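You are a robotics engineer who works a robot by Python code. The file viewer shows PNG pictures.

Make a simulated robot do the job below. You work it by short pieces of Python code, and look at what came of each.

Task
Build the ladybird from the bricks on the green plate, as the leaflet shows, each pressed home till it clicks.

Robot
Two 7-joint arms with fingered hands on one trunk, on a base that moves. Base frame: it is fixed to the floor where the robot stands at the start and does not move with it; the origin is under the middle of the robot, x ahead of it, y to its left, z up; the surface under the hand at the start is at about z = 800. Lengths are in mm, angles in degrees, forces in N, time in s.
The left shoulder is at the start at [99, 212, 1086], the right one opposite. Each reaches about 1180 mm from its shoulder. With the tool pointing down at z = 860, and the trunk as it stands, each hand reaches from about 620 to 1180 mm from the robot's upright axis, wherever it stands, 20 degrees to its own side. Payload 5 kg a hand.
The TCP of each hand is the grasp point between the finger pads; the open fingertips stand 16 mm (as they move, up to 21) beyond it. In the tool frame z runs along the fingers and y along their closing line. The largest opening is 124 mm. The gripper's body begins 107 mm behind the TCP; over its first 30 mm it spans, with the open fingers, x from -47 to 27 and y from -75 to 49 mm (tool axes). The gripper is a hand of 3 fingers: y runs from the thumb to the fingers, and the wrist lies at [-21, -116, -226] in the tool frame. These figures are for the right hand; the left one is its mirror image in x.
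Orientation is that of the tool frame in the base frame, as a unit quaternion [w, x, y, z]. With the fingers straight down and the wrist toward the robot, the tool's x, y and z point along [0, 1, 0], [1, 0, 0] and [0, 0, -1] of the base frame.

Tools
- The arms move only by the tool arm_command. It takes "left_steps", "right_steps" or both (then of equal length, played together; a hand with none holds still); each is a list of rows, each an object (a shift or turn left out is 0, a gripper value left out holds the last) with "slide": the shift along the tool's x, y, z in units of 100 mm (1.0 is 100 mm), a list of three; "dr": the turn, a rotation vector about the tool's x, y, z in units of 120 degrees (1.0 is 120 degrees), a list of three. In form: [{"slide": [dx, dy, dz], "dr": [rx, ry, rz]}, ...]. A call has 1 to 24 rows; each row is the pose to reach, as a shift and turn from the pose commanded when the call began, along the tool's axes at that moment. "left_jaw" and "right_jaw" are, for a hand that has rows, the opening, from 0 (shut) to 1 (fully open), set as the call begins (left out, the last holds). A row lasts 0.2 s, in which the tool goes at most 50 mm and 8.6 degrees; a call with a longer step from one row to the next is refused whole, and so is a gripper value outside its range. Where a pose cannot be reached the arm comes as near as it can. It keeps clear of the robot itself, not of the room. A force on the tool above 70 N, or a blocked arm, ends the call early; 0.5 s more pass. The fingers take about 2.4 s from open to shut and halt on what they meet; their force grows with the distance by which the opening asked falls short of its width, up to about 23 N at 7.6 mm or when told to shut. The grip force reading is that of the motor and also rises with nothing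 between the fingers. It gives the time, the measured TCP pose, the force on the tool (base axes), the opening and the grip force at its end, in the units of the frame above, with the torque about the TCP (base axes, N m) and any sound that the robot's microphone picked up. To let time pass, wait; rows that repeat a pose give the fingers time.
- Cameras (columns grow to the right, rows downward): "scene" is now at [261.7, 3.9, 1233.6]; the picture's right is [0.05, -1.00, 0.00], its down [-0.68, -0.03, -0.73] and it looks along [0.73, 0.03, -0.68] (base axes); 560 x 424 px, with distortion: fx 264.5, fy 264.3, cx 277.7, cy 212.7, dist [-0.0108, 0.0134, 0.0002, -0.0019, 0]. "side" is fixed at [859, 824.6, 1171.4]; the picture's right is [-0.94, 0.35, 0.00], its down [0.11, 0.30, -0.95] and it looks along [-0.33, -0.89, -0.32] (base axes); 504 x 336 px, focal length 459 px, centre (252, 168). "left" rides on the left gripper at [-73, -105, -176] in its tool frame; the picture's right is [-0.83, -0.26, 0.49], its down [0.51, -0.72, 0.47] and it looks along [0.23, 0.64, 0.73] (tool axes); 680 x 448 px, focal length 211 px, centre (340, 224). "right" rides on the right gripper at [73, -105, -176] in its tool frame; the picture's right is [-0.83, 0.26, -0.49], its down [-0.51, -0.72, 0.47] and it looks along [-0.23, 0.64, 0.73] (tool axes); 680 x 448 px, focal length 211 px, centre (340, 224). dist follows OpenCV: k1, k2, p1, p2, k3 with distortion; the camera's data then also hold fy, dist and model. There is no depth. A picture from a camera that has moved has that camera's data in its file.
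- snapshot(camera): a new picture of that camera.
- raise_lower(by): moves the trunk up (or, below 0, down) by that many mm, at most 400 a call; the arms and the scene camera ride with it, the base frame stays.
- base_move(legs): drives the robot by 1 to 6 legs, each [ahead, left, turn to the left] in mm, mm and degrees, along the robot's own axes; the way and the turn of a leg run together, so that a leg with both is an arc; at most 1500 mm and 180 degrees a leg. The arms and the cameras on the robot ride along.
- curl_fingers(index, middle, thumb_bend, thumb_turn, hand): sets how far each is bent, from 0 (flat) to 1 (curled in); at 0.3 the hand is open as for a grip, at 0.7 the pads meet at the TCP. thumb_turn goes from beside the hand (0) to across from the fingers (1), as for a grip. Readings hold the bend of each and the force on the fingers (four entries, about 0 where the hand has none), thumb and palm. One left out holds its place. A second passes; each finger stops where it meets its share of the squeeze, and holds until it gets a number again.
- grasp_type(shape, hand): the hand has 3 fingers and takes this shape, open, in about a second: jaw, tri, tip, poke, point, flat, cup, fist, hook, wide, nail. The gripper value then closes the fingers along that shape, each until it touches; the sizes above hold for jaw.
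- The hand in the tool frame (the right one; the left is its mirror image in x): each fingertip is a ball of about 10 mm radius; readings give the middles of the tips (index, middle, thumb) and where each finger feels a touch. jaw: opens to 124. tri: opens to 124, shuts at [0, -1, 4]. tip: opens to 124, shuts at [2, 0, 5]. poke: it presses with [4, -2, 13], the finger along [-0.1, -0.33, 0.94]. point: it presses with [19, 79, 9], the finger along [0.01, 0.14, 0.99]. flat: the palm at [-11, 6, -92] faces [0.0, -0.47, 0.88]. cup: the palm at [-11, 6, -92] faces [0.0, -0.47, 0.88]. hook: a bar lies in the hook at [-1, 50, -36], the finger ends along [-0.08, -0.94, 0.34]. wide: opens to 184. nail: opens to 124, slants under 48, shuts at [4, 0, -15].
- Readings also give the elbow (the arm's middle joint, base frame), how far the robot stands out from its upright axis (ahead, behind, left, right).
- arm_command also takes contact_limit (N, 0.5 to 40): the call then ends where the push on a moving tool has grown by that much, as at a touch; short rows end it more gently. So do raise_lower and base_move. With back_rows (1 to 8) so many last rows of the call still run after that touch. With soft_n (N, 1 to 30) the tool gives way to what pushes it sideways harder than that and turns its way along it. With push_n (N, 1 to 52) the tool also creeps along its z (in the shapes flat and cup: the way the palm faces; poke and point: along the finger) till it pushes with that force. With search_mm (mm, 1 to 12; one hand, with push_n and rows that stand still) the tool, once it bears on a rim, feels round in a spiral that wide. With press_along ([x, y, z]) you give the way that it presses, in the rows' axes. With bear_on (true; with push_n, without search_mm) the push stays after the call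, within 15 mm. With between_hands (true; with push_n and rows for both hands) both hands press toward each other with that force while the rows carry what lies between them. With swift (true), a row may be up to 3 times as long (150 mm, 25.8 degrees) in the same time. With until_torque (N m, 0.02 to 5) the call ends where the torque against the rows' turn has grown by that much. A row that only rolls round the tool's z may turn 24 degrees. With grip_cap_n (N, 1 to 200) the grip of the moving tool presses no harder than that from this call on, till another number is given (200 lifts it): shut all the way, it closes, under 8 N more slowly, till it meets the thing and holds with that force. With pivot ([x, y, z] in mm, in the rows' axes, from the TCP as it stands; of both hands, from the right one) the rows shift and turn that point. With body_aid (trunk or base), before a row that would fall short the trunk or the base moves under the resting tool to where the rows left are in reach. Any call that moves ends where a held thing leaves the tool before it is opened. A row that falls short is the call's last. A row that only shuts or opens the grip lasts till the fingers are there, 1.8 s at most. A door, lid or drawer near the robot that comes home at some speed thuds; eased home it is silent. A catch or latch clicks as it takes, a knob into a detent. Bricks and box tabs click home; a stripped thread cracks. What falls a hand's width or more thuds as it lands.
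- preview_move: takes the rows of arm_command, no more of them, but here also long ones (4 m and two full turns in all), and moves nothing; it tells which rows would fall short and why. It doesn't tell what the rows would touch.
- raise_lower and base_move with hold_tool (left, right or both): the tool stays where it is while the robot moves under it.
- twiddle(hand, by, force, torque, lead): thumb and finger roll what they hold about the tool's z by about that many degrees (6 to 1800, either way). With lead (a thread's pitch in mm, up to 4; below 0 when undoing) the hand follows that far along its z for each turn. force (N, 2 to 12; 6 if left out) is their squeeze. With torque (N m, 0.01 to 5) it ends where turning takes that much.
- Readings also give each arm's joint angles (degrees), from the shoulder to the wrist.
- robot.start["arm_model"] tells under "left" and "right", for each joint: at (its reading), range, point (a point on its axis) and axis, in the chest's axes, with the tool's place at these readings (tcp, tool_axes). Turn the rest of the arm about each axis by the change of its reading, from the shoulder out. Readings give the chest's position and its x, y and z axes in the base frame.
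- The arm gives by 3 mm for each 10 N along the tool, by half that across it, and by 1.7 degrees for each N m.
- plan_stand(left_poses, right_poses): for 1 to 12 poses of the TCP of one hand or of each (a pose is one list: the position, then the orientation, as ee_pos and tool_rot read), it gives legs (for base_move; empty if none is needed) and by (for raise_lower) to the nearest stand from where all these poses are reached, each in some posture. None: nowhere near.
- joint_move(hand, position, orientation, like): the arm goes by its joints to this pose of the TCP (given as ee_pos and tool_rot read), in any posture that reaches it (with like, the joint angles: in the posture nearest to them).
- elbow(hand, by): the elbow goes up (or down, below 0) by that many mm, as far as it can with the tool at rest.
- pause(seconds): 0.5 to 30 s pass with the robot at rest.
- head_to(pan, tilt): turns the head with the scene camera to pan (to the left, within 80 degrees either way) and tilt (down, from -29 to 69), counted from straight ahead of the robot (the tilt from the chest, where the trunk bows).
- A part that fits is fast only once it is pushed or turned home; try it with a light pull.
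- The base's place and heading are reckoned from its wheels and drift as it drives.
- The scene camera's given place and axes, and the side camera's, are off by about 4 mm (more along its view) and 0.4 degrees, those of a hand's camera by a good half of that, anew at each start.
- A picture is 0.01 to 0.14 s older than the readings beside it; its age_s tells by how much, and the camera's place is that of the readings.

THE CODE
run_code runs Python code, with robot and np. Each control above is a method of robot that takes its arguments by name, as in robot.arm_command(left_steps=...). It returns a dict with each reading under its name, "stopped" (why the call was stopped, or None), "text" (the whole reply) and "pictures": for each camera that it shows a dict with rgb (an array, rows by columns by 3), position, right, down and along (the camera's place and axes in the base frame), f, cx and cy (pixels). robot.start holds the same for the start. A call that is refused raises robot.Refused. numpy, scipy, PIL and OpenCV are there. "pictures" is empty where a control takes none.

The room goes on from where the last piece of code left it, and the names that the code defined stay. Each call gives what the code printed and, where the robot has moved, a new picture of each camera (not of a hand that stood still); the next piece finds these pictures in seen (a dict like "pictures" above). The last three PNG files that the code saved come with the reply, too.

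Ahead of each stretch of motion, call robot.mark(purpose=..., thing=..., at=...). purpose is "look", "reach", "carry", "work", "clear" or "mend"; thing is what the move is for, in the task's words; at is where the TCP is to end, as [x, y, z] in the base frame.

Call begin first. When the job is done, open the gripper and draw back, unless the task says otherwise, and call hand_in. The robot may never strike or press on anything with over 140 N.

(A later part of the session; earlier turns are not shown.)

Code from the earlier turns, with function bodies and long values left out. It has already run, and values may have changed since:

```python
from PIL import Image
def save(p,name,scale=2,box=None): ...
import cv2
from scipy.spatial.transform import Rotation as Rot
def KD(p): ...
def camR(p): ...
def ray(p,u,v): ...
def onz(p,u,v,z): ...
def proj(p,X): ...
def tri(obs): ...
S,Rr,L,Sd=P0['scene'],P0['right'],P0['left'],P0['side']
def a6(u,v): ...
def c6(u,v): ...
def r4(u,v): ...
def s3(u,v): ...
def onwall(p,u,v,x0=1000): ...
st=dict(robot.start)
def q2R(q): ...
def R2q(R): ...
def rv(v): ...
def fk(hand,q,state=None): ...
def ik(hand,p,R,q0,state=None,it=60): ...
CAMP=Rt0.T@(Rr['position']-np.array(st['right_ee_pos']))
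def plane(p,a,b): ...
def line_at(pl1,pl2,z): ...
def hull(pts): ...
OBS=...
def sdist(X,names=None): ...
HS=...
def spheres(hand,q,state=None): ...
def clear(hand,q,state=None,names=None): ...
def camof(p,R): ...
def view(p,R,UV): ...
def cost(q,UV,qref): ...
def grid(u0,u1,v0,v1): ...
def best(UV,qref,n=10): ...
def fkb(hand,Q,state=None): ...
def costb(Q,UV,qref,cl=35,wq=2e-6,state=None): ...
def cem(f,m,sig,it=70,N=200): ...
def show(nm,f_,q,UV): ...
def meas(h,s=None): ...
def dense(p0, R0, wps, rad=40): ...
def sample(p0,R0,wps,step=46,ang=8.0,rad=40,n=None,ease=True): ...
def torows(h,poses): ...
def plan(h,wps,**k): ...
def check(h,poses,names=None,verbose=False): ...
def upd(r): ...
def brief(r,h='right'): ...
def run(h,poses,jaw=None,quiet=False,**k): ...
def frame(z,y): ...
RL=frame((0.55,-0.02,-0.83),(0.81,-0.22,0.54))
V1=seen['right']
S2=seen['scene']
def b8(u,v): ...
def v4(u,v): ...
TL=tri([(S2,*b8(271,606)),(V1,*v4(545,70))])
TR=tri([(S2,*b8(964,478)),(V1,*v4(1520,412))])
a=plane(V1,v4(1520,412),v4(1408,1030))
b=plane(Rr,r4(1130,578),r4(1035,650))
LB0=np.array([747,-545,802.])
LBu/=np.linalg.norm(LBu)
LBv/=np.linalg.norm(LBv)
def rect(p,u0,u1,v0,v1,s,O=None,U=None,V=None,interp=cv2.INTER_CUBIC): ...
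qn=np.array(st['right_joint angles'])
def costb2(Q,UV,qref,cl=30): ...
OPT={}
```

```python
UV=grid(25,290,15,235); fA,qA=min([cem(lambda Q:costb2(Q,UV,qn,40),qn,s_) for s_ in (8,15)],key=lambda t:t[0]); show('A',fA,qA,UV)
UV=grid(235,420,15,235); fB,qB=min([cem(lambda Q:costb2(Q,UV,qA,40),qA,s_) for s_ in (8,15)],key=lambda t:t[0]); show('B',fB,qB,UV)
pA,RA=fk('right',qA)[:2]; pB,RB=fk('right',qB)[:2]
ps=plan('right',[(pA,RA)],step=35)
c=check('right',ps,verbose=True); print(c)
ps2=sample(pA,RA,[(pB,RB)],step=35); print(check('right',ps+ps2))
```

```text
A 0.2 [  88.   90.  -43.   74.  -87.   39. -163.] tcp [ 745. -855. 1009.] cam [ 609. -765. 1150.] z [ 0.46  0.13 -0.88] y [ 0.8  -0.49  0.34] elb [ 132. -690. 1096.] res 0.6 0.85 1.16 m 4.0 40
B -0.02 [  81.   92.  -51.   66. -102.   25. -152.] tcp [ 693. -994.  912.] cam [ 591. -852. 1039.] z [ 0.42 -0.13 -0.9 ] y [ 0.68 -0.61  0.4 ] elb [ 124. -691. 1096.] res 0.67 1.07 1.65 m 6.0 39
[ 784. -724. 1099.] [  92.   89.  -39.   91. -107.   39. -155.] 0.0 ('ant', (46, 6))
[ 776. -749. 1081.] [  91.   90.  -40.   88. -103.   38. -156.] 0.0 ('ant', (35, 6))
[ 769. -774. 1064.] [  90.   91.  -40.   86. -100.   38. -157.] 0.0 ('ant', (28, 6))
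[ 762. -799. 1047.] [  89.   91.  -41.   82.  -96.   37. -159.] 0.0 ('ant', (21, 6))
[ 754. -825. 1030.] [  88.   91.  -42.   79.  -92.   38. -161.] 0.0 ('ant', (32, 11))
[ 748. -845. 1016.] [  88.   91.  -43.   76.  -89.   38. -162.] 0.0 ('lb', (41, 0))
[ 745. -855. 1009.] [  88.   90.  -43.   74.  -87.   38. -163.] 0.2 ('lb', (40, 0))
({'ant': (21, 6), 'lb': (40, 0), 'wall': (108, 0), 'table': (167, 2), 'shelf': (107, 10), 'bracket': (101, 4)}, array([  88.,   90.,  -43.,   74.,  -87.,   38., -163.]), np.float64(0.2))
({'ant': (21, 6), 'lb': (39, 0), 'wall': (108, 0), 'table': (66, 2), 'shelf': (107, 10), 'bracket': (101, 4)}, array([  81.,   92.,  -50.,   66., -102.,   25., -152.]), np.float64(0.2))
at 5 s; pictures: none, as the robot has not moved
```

```python
def rmid(Ra,Rb,t): return Ra@rv(Rot.from_matrix(Ra.T@Rb).as_rotvec()*t)
ps=plan('right',[((778,-820,1068),rmid(RL,RA,0.55)),(pA,RA)],step=35,rad=50)
c=check('right',ps); print(c)
assert min(v[0] for v in c[0].values())>30
robot.mark(purpose='look',thing='leaflet',at=pA.tolist())
r=run('right',ps)
```

```text
({'ant': (36, 6), 'lb': (40, 0), 'wall': (105, 0), 'table': (168, 2), 'shelf': (105, 10), 'bracket': (96, 4)}, array([  87.,   90.,  -42.,   74.,  -87.,   39., -163.]), np.float64(0.3))
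t 6.6 right p [ 746.5 -858.2 1008.8] err [ 1.22 -3.35 -0.01] rot err [ 0.1  -0.03 -0.01] F [-0.4, 0.6, 0.5] M [-0.02, 0.02, 0.0] w 123.7 g 0.1 
   q [85.3, 89.9, -39.9, 73.6, -87.3, 38.9, -163.8] elb [133.0, -689.3, 1092.9] stopped None ["right joints allow a turn about the tool's z of: [140.0, 0.0]"]
at 7 s; pictures: scene, right, side
```

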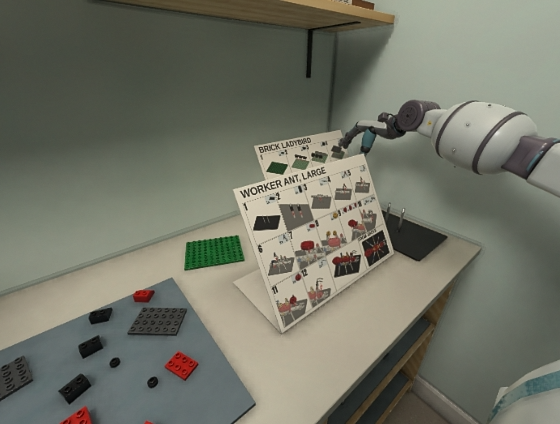

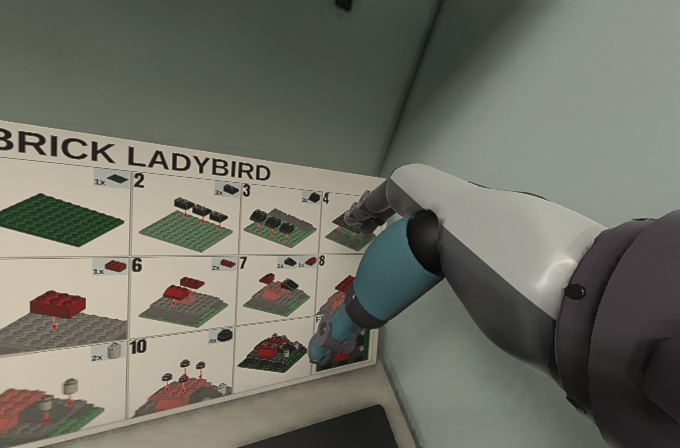

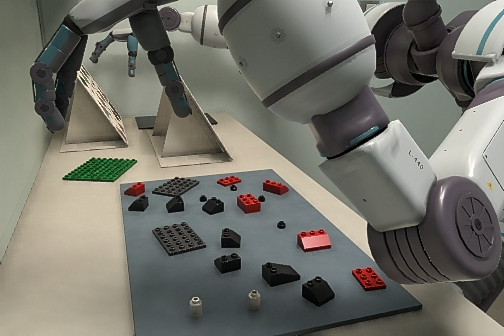

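```python
V2=seen['right']
save(rect(V2,-5,330,0,280,5),'a.png',1)
```

```text
at 7 s; pictures: a.png
```

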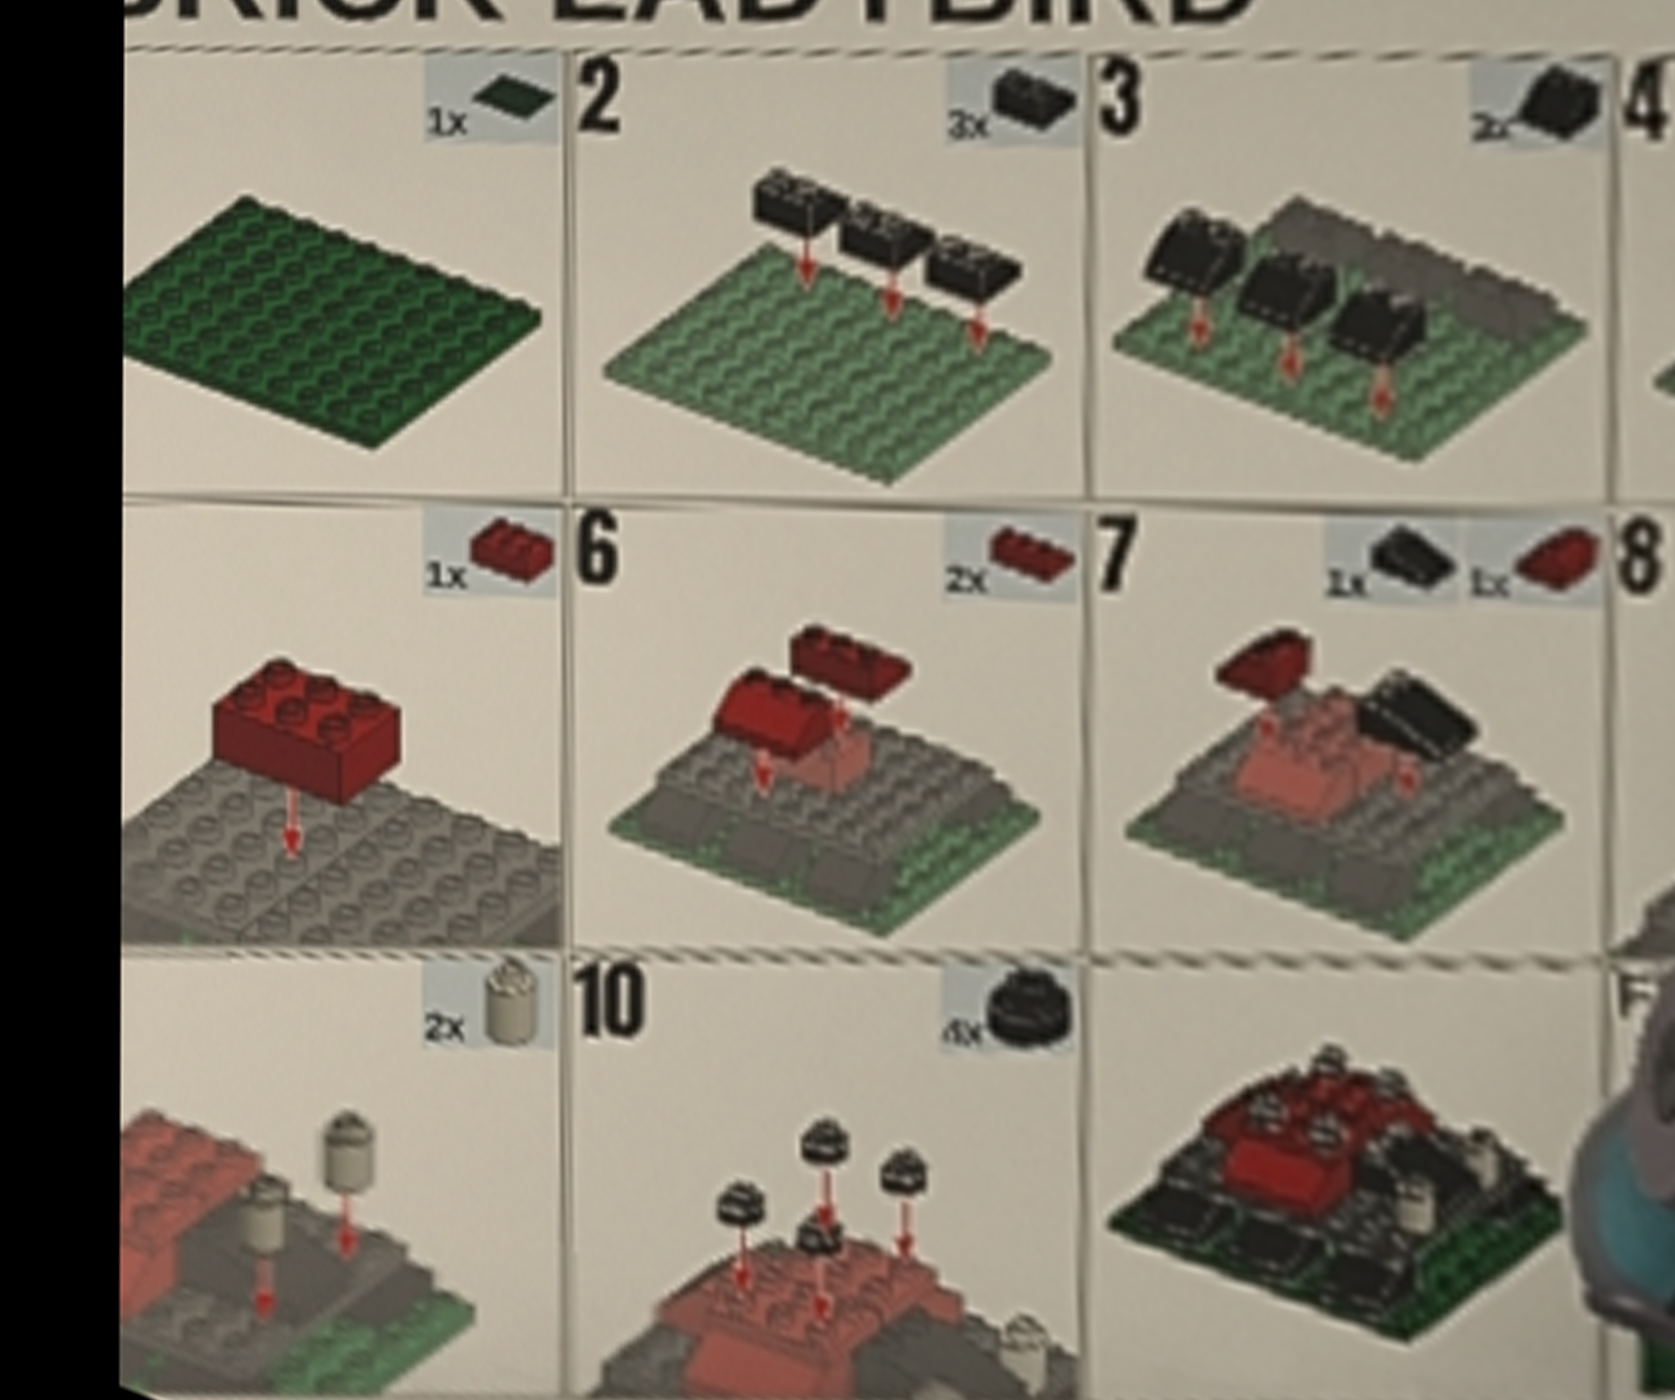

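```python
S3=seen['scene']
save(S3,'a.png',8,(330,90,520,280))
print([onz(S3,u,v,805) for u,v in [(447,236),(420,262),(385,210),(385,224),(400,232)]], onz(V2,380,405,805),onz(V2,240,447,805))
print([onz(S3,403,209,z) for z in (860,880,900)],[onz(S3,389,204,z) for z in (860,880,900)])
print(pB+HS[:,:3]@RB.T)
```

```text
[array([ 405.81, -924.64,  805.  ]), array([ 408.57, -729.3 ,  805.  ]), array([ 626.16, -945.51,  805.  ]), array([ 574.46, -848.88,  805.  ]), array([ 516.42, -837.32,  805.  ])] [ 673.79 -945.54  805.  ] [ 685.66 -766.37  805.  ]
[array([ 543.58, -889.59,  860.  ]), array([ 528.65, -848.05,  880.  ]), array([ 513.72, -806.52,  900.  ])] [array([ 593.26, -890.56,  860.  ]), array([ 575.83, -848.97,  880.  ]), array([ 558.41, -807.39,  900.  ])]
[[  747.96 -1031.26   938.32]
 [  733.96 -1051.48   933.64]
 [  644.37  -950.33   881.27]
 [  727.28 -1036.86   967.34]
 [  699.1  -1021.31   996.54]
 [  629.66  -947.4    920.7 ]
 [  625.3   -953.31   963.95]
 [  648.01  -985.3   1001.18]
 [  611.37  -968.74  1026.34]
 [  587.93  -849.09  1049.58]]
at 7 s; pictures: a.png
```

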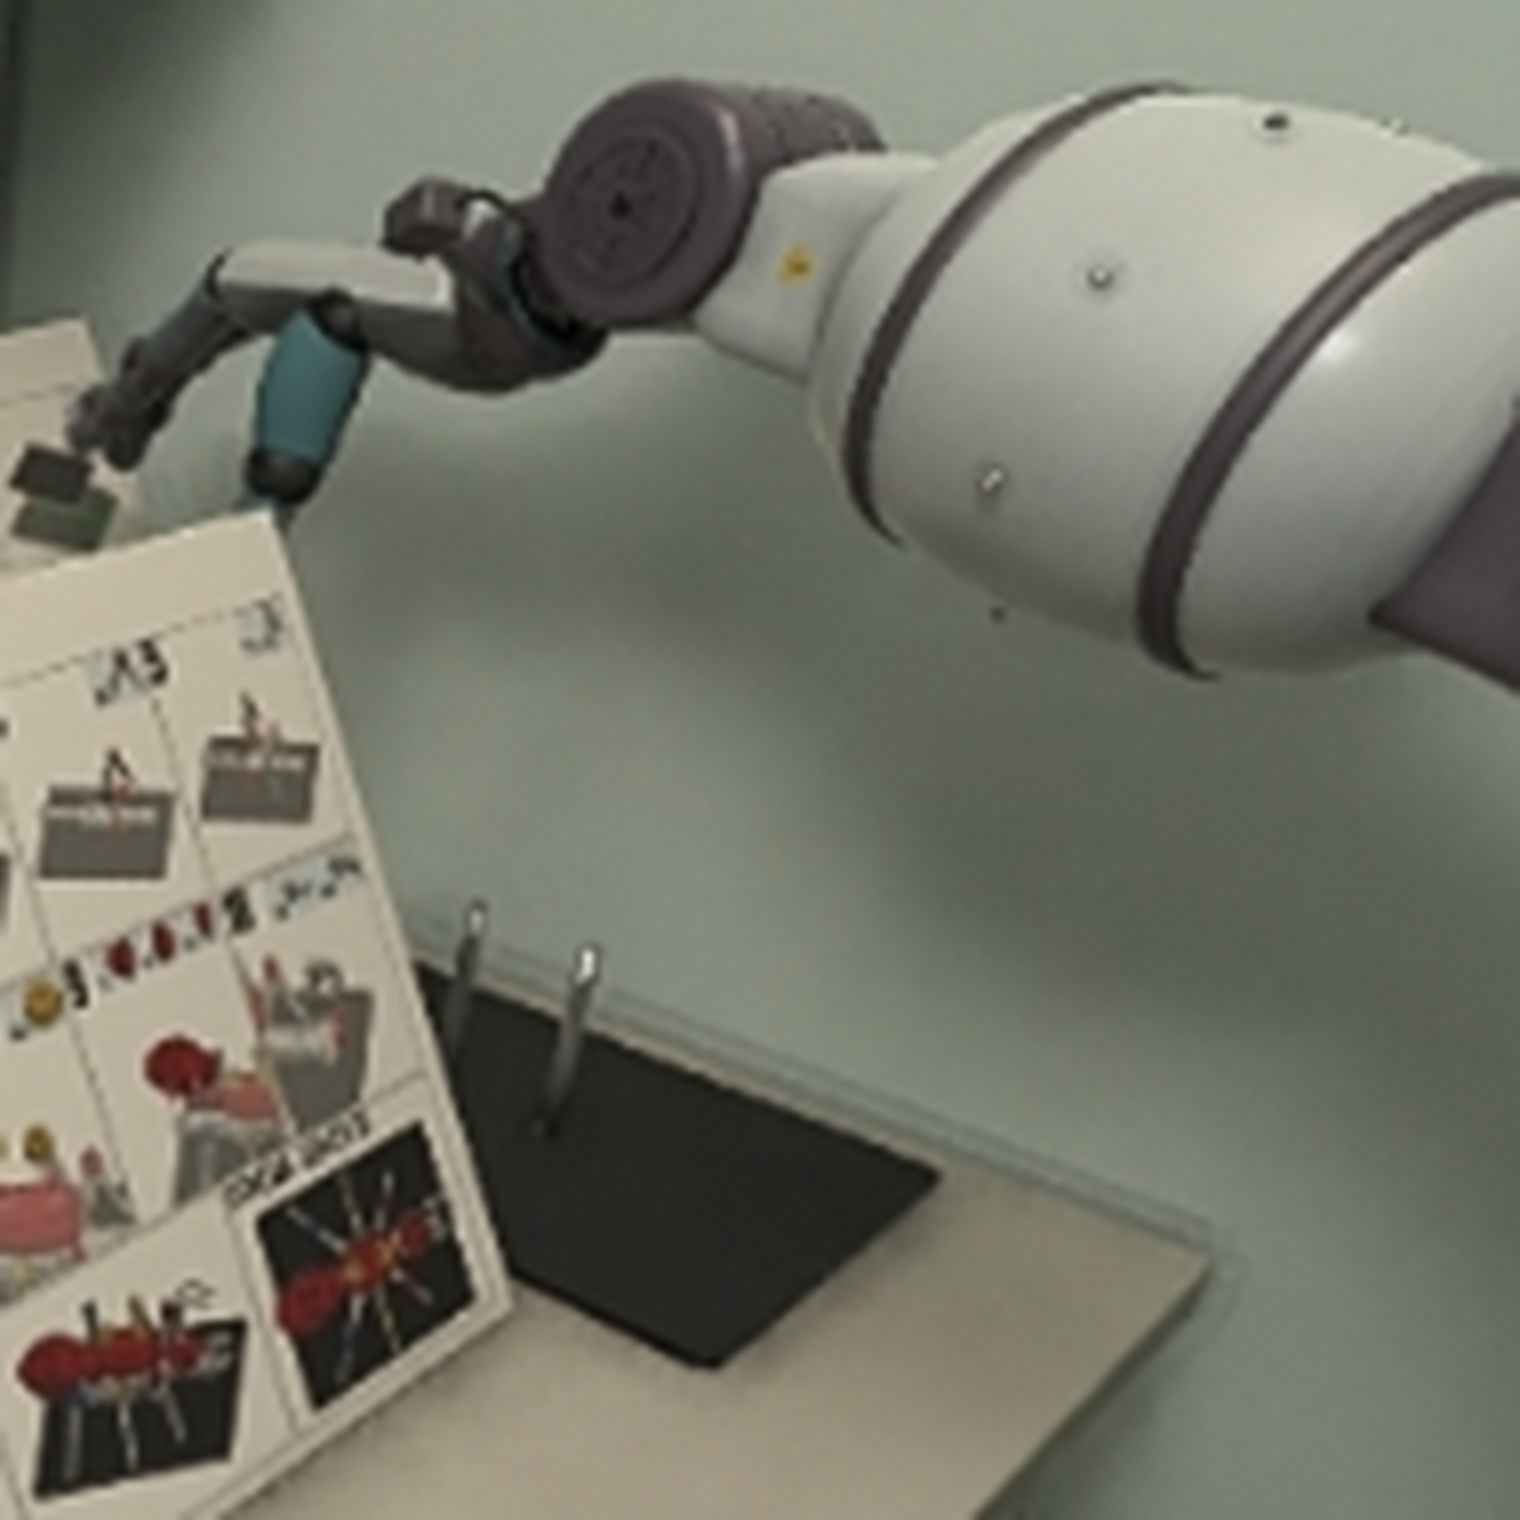

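```python
print(onz(S3,330+430/8,90+945/8,800),onz(S3,330+1210/8,90+1255/8,800),onz(V2,380,362,800),onz(V2,412,447,800))
print('post',onz(S3,330+545/8,90+1135/8,805))
print(pA+HS[:4,:3]@RA.T)
OBS['swall']=hull([(x,-985-0.045*(x-400)*0+dy,z) for x in (-1000,1200) for dy in (0,-500) for z in (0,2500)])
OBS['posts']=hull([(x,y,z) for x in (500,590) for y in (-820,-870) for z in (800,895)])
print(clear('right',st['right_joint angles']))
qn=np.array(st['right_joint angles'])
for nm,UV in (('R',grid(330,420,15,235)),('Rbot',grid(330,420,10,85)),('R2',grid(330,420,10,150))):
    o=[cem(lambda Q:costb2(Q,UV,qn,35),qn,s_) for s_ in (8,15,25,30)]
    o.sort(key=lambda t:t[0]); OPT[nm]=o
    for f_,q in o[:3]: show(nm,f_,q,UV)
```

```text
[ 641.39 -966.29  800.  ] [ 317.6  -945.53  800.  ] [ 726.05 -977.79  800.  ] [ 624.05 -968.71  800.  ]
post [ 520.85 -833.54  805.  ]
[[ 807.47 -881.43 1032.55]
 [ 799.05 -903.32 1023.78]
 [ 688.51 -819.25  982.4 ]
 [ 788.11 -896.71 1058.86]]
{'ant': (41, 10), 'lb': (38, 0), 'wall': (137, 0), 'table': (168, 2), 'shelf': (154, 10), 'bracket': (199, 4), 'swall': (60, 3), 'posts': (89, 2)}
R 0.2 [  32.  109.  -21.   71. -131.  -30. -167.] tcp [ 765. -890. 1062.] cam [ 557. -836. 1034.] z [ 0.79 -0.43 -0.44] y [0.61 0.63 0.47] elb [ 144. -667. 1230.] res 0.6 0.95 1.46 m 2.0 36
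R 0.34 [ 71. 103. -32.  74. -69.  90. -93.] tcp [ 546. -814. 1001.] cam [ 568. -889. 1203.] z [ 0.34  0.68 -0.65] y [-0.13 -0.65 -0.75] elb [  75. -682. 1176.] res 0.5 0.81 1.3 m 5.0 35
R 0.34 [ 74. 101. -33.  73. -71.  91. -93.] tcp [ 546. -814. 1001.] cam [ 568. -889. 1203.] z [ 0.34  0.68 -0.65] y [-0.13 -0.65 -0.75] elb [  76. -684. 1167.] res 0.5 0.81 1.3 m 5.0 35
Rbot -0.21 [  66.   92.  -37.   71. -159.  -25. -167.] tcp [ 777. -886. 1018.] cam [ 572. -844.  963.] z [ 0.84 -0.46 -0.29] y [0.54 0.72 0.42] elb [ 126. -690. 1099.] res 1.08 1.38 2.37 m 4.0 34
Rbot 0.1 [  72.  113.  -54.   83.  -58.   76. -100.] tcp [ 457. -813.  907.] cam [ 496. -888. 1106.] z [ 0.27  0.69 -0.67] y [-0.18 -0.65 -0.74] elb [  23. -663. 1229.] res 0.82 0.98 1.73 m 4.0 34
Rbot 0.1 [  72.  113.  -54.   83.  -58.   76. -100.] tcp [ 457. -812.  907.] cam [ 496. -888. 1106.] z [ 0.28  0.69 -0.67] y [-0.19 -0.65 -0.74] elb [  23. -663. 1231.] res 0.82 0.98 1.73 m 4.0 34
R2 0.22 [  63.  104.  -28.   90. -107.   92.  -99.] tcp [ 510. -849.  959.] cam [ 603. -767. 1136.] z [-0.12  0.13 -0.98] y [-0.01 -0.99 -0.13] elb [  82. -679. 1193.] res 0.59 0.9 1.35 m 4.0 34
R2 0.28 [ 84. 106. -50.  91. -99.  81. -99.] tcp [ 497. -850.  928.] cam [ 556. -800. 1130.] z [ 0.06  0.29 -0.96] y [ 0.01 -0.96 -0.29] elb [  35. -678. 1177.] res 0.6 0.87 1.36 m 5.0 31
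R2 0.28 [  81.  118.  -66.   88.  -49.   63. -109.] tcp [ 444. -810.  912.] cam [ 437. -886. 1115.] z [ 0.41  0.7  -0.59] y [-0.   -0.65 -0.76] elb [ -27. -650. 1237.] res 0.65 0.82 1.39 m 5.0 35
at 7 s; pictures: none, as the robot has not moved
```

```python
OBS['swall']=hull([(x,-925-0.07*x+dy,z) for x in (-1000,1200) for dy in (0,-500) for z in (0,2500)])
HB,HP=19.2,6.4
# name,i0,i1,j0,j1,z0 (above green top),h,slope direction
MODEL=[('leg',i,i+2,6,8,0,HB,'+j') for i in (1,4,7)]+[('leg',i,i+2,0,2,0,HB,'-j') for i in (1,4,7)]+\
 [('grey',1,5,1,7,HB,HP,None),('grey',5,9,1,7,HB,HP,None),('brick',3,6,3,5,HB+HP,HB,None),('side',3,6,5,7,HB+HP,HB,'+j'),('side',3,6,1,3,HB+HP,HB,'-j'),
  ('head',6,9,3,5,HB+HP,HB,'+i'),('tail',1,3,3,5,HB+HP,HB,'-i'),('top',3,6,4,6,2*HB+HP,HP,None),('top',3,6,2,4,2*HB+HP,HP,None),
  ('eye',8,9,5,6,HB+HP,HB,None),('eye',8,9,2,3,HB+HP,HB,None)]+[('spot',i,i+1,j,j+1,2*HB+2*HP,HP,None) for i in (3,5) for j in (5,2)]
def edges(m):
    n,i0,i1,j0,j1,z0,h,s=m; a=[i0,i1,j0,j1]; t=list(a)
    if s=='+j': t[3]=j0+1
    if s=='-j': t[2]=j1-1
    if s=='+i': t[1]=i0+1
    if s=='-i': t[0]=i1-1
    def ring(a,z): return [np.array([a[0]*16,a[2]*16,z]),np.array([a[1]*16,a[2]*16,z]),np.array([a[1]*16,a[3]*16,z]),np.array([a[0]*16,a[3]*16,z])]
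    B,T=ring(a,z0),ring(t,z0+h)
    return [(B[k],B[(k+1)%4]) for k in range(4)]+[(T[k],T[(k+1)%4]) for k in range(4)]+[(B[k],T[k]) for k in range(4)]
im=rect(V2,-5,330,0,280,5).copy()
def overlay(im,left,top,right,bottom,parts,col=(0,255,255)):
    left,top,right,bottom=[np.array(x,float) for x in (left,top,right,bottom)]
    ei=(bottom-left)/160; ej=(right-bottom)/128; sc=np.hypot(ei[0],ej[0]); sn=np.hypot(ei[1],ej[1])/sc
    ez=np.array([0,-sc*np.sqrt(1-sn*sn)])
    for m in parts:
        for a,b in edges(m):
            pa,pb=[left+x[0]*ei+x[1]*ej+x[2]*ez for x in (a,b)]
            cv2.line(im,tuple((pa*16).astype(int)),tuple((pb*16).astype(int)),col,1,cv2.LINE_AA,4)
im=cv2.resize(im,None,fx=2,fy=2,interpolation=cv2.INTER_CUBIC)
k=2
overlay(im,*[np.array(x)*k for x in ((1108,1216),(0,0),(1572,1205),(1405,1333))],MODEL)
overlay(im,*[np.array(x)*k for x in ((1127,824),(0,0),(1565,812),(1405,933))],MODEL[:11])
overlay(im,*[np.array(x)*k for x in ((1114,336),(0,0),(1588,322),(1417,455))],MODEL[:3])
Image.fromarray(np.hstack([im[1950:2750,2180:3200],im[1150:1950,2180:3200]])).save('a.png')
save(np.hstack([rect(V1,315,430,90,270,6),rect(V2,315,430,90,270,6)]),'b.png',1)
save(np.hstack([rect(V1,315,435,0,95,6),rect(V2,315,435,0,95,6),rect(Rr,315,435,0,95,6)]),'c.png',1)
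```

```text
at 7 s; pictures: b.png
```

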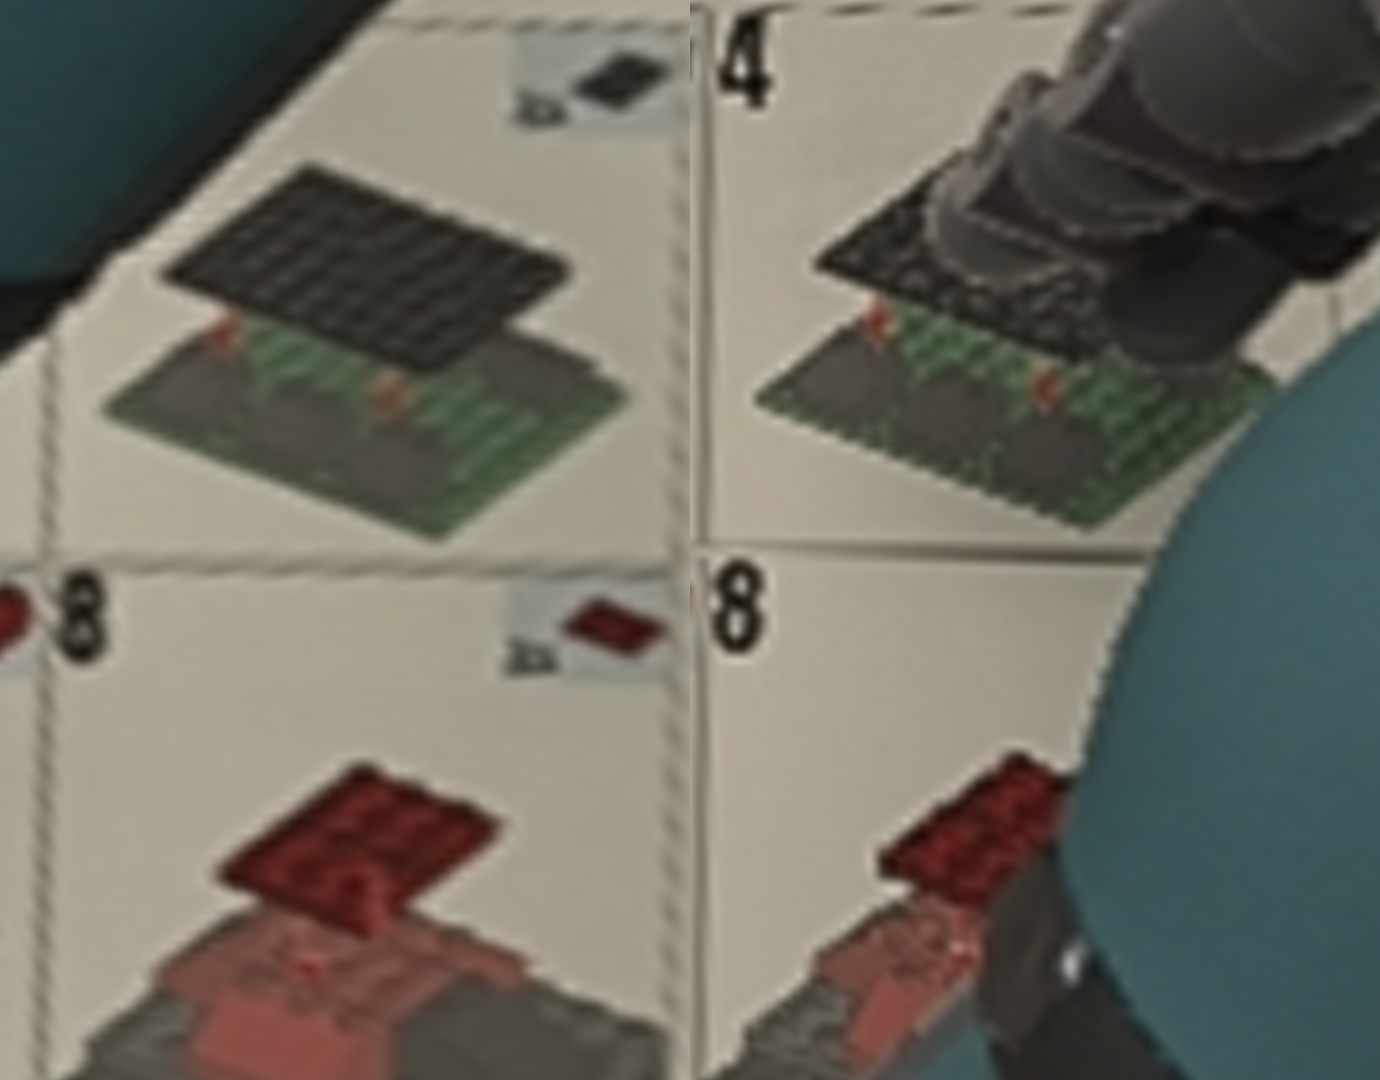

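View /workdir/runs/start0/a.png

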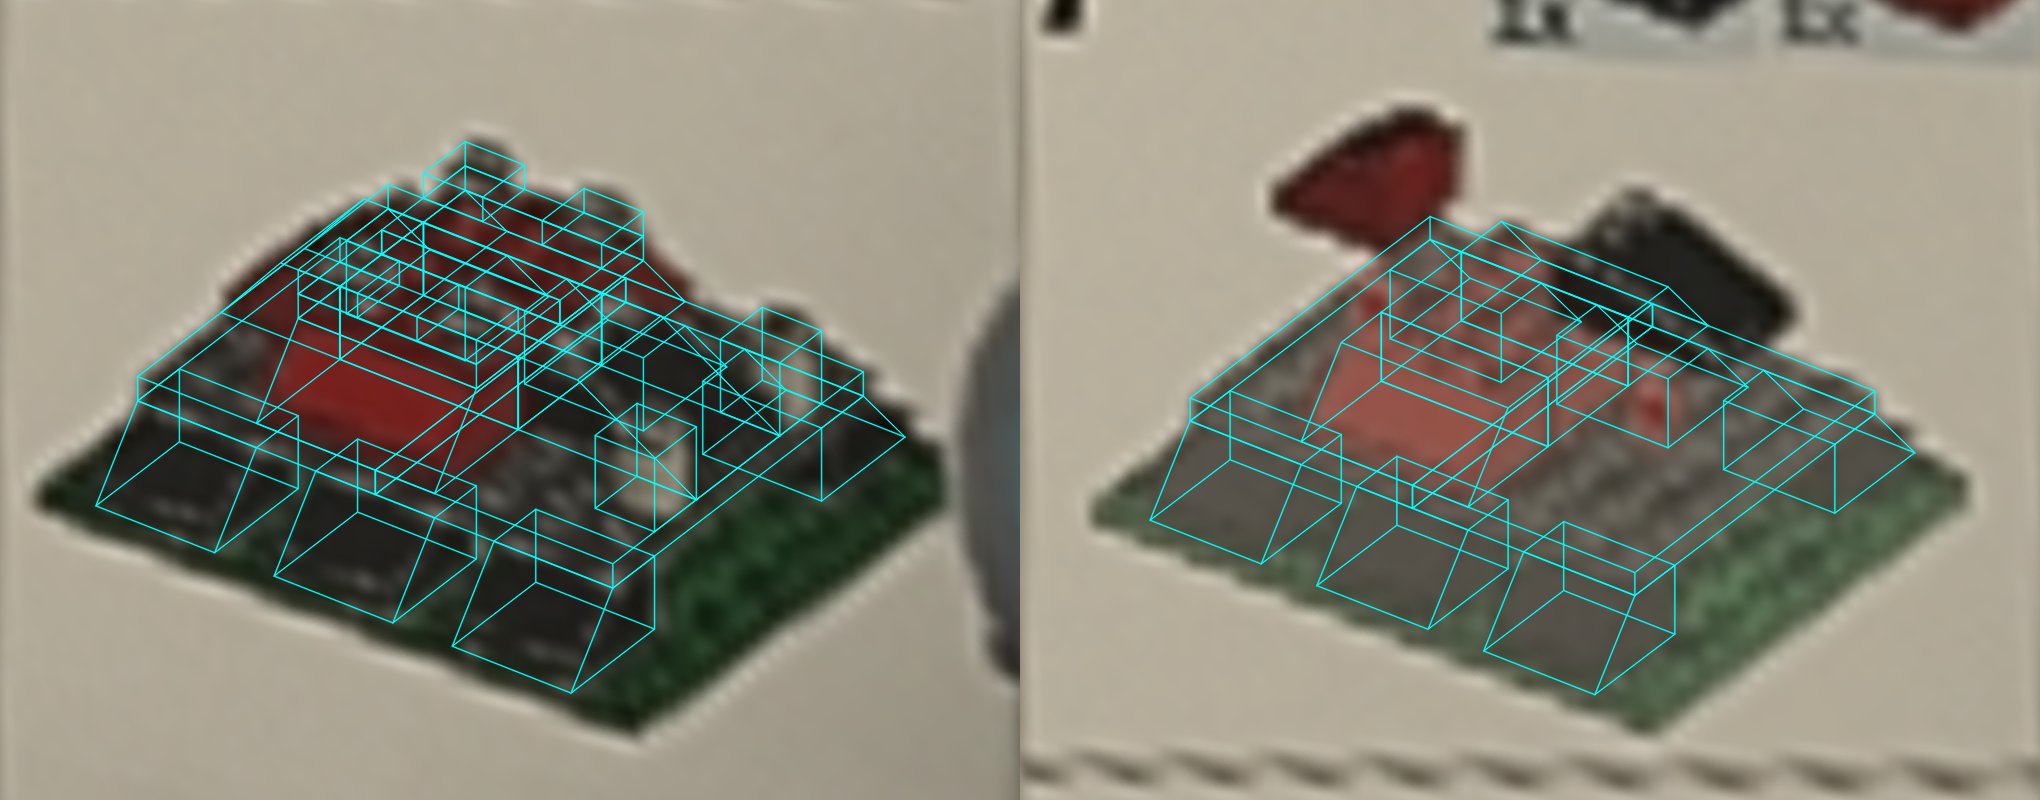

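View /workdir/runs/start0/c.png

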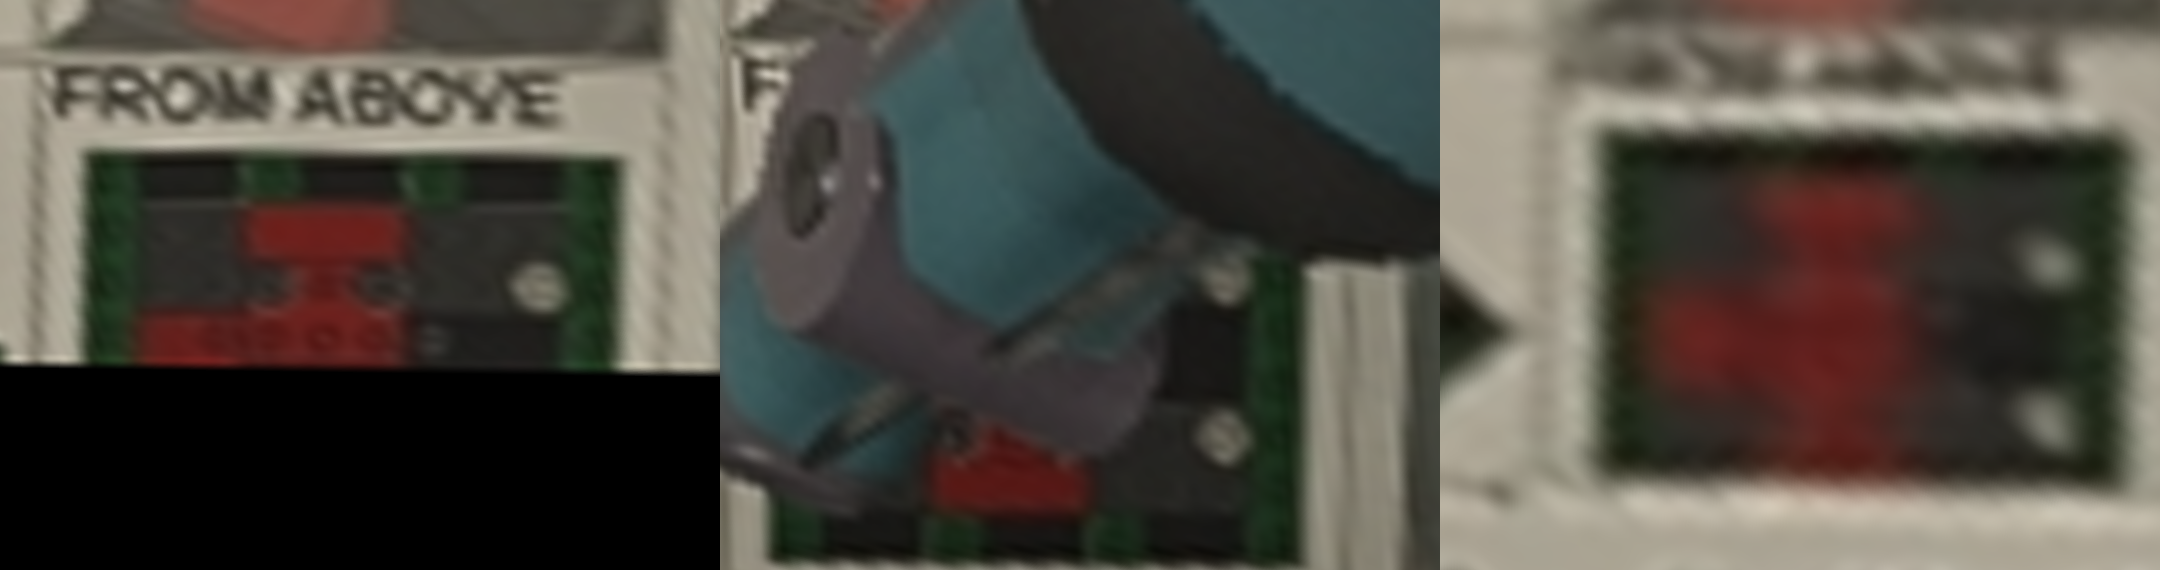

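```python
def topview(p,x0,x1,y0,y1,z,s):
    # picture up = +x, picture right = -y ; pixel (c,r) -> y=y1-c/s, x=x1-r/s
    return rect(p,-y1,-y0,x0,x1,s,O=np.array([0,0,z]),U=np.array([0,-1.,0]),V=np.array([1.,0,0]))
def gridlines(im,x0,x1,y0,y1,s,d=50):
    im=im.copy()
    for x in range(int(np.ceil(x0/d)*d),int(x1),d):
        r_=int((x1-x)*s); cv2.line(im,(0,r_),(12,r_),(255,255,0),1); cv2.putText(im,str(x),(14,r_+4),0,0.45,(255,255,0),1)
        for y in range(int(np.ceil(y0/d)*d),int(y1),d): cv2.drawMarker(im,(int((y1-y)*s),r_),(255,255,0),0,5)
    for y in range(int(np.ceil(y0/d)*d),int(y1),d):
        c_=int((y1-y)*s); cv2.putText(im,str(y),(c_-12,14),0,0.45,(255,255,0),1)
    return im
save(gridlines(topview(Rr,430,950,-460,230,808,2.6),430,950,-460,230,2.6),'m1.png',1)
save(gridlines(topview(S,430,950,-460,430,808,2),430,950,-460,430,2),'m2.png',1)
save(gridlines(topview(L,560,860,-150,430,808,3),560,860,-150,430,3),'m3.png',1)
```

```text
at 7 s; pictures: m1.png, m2.png, m3.png
```

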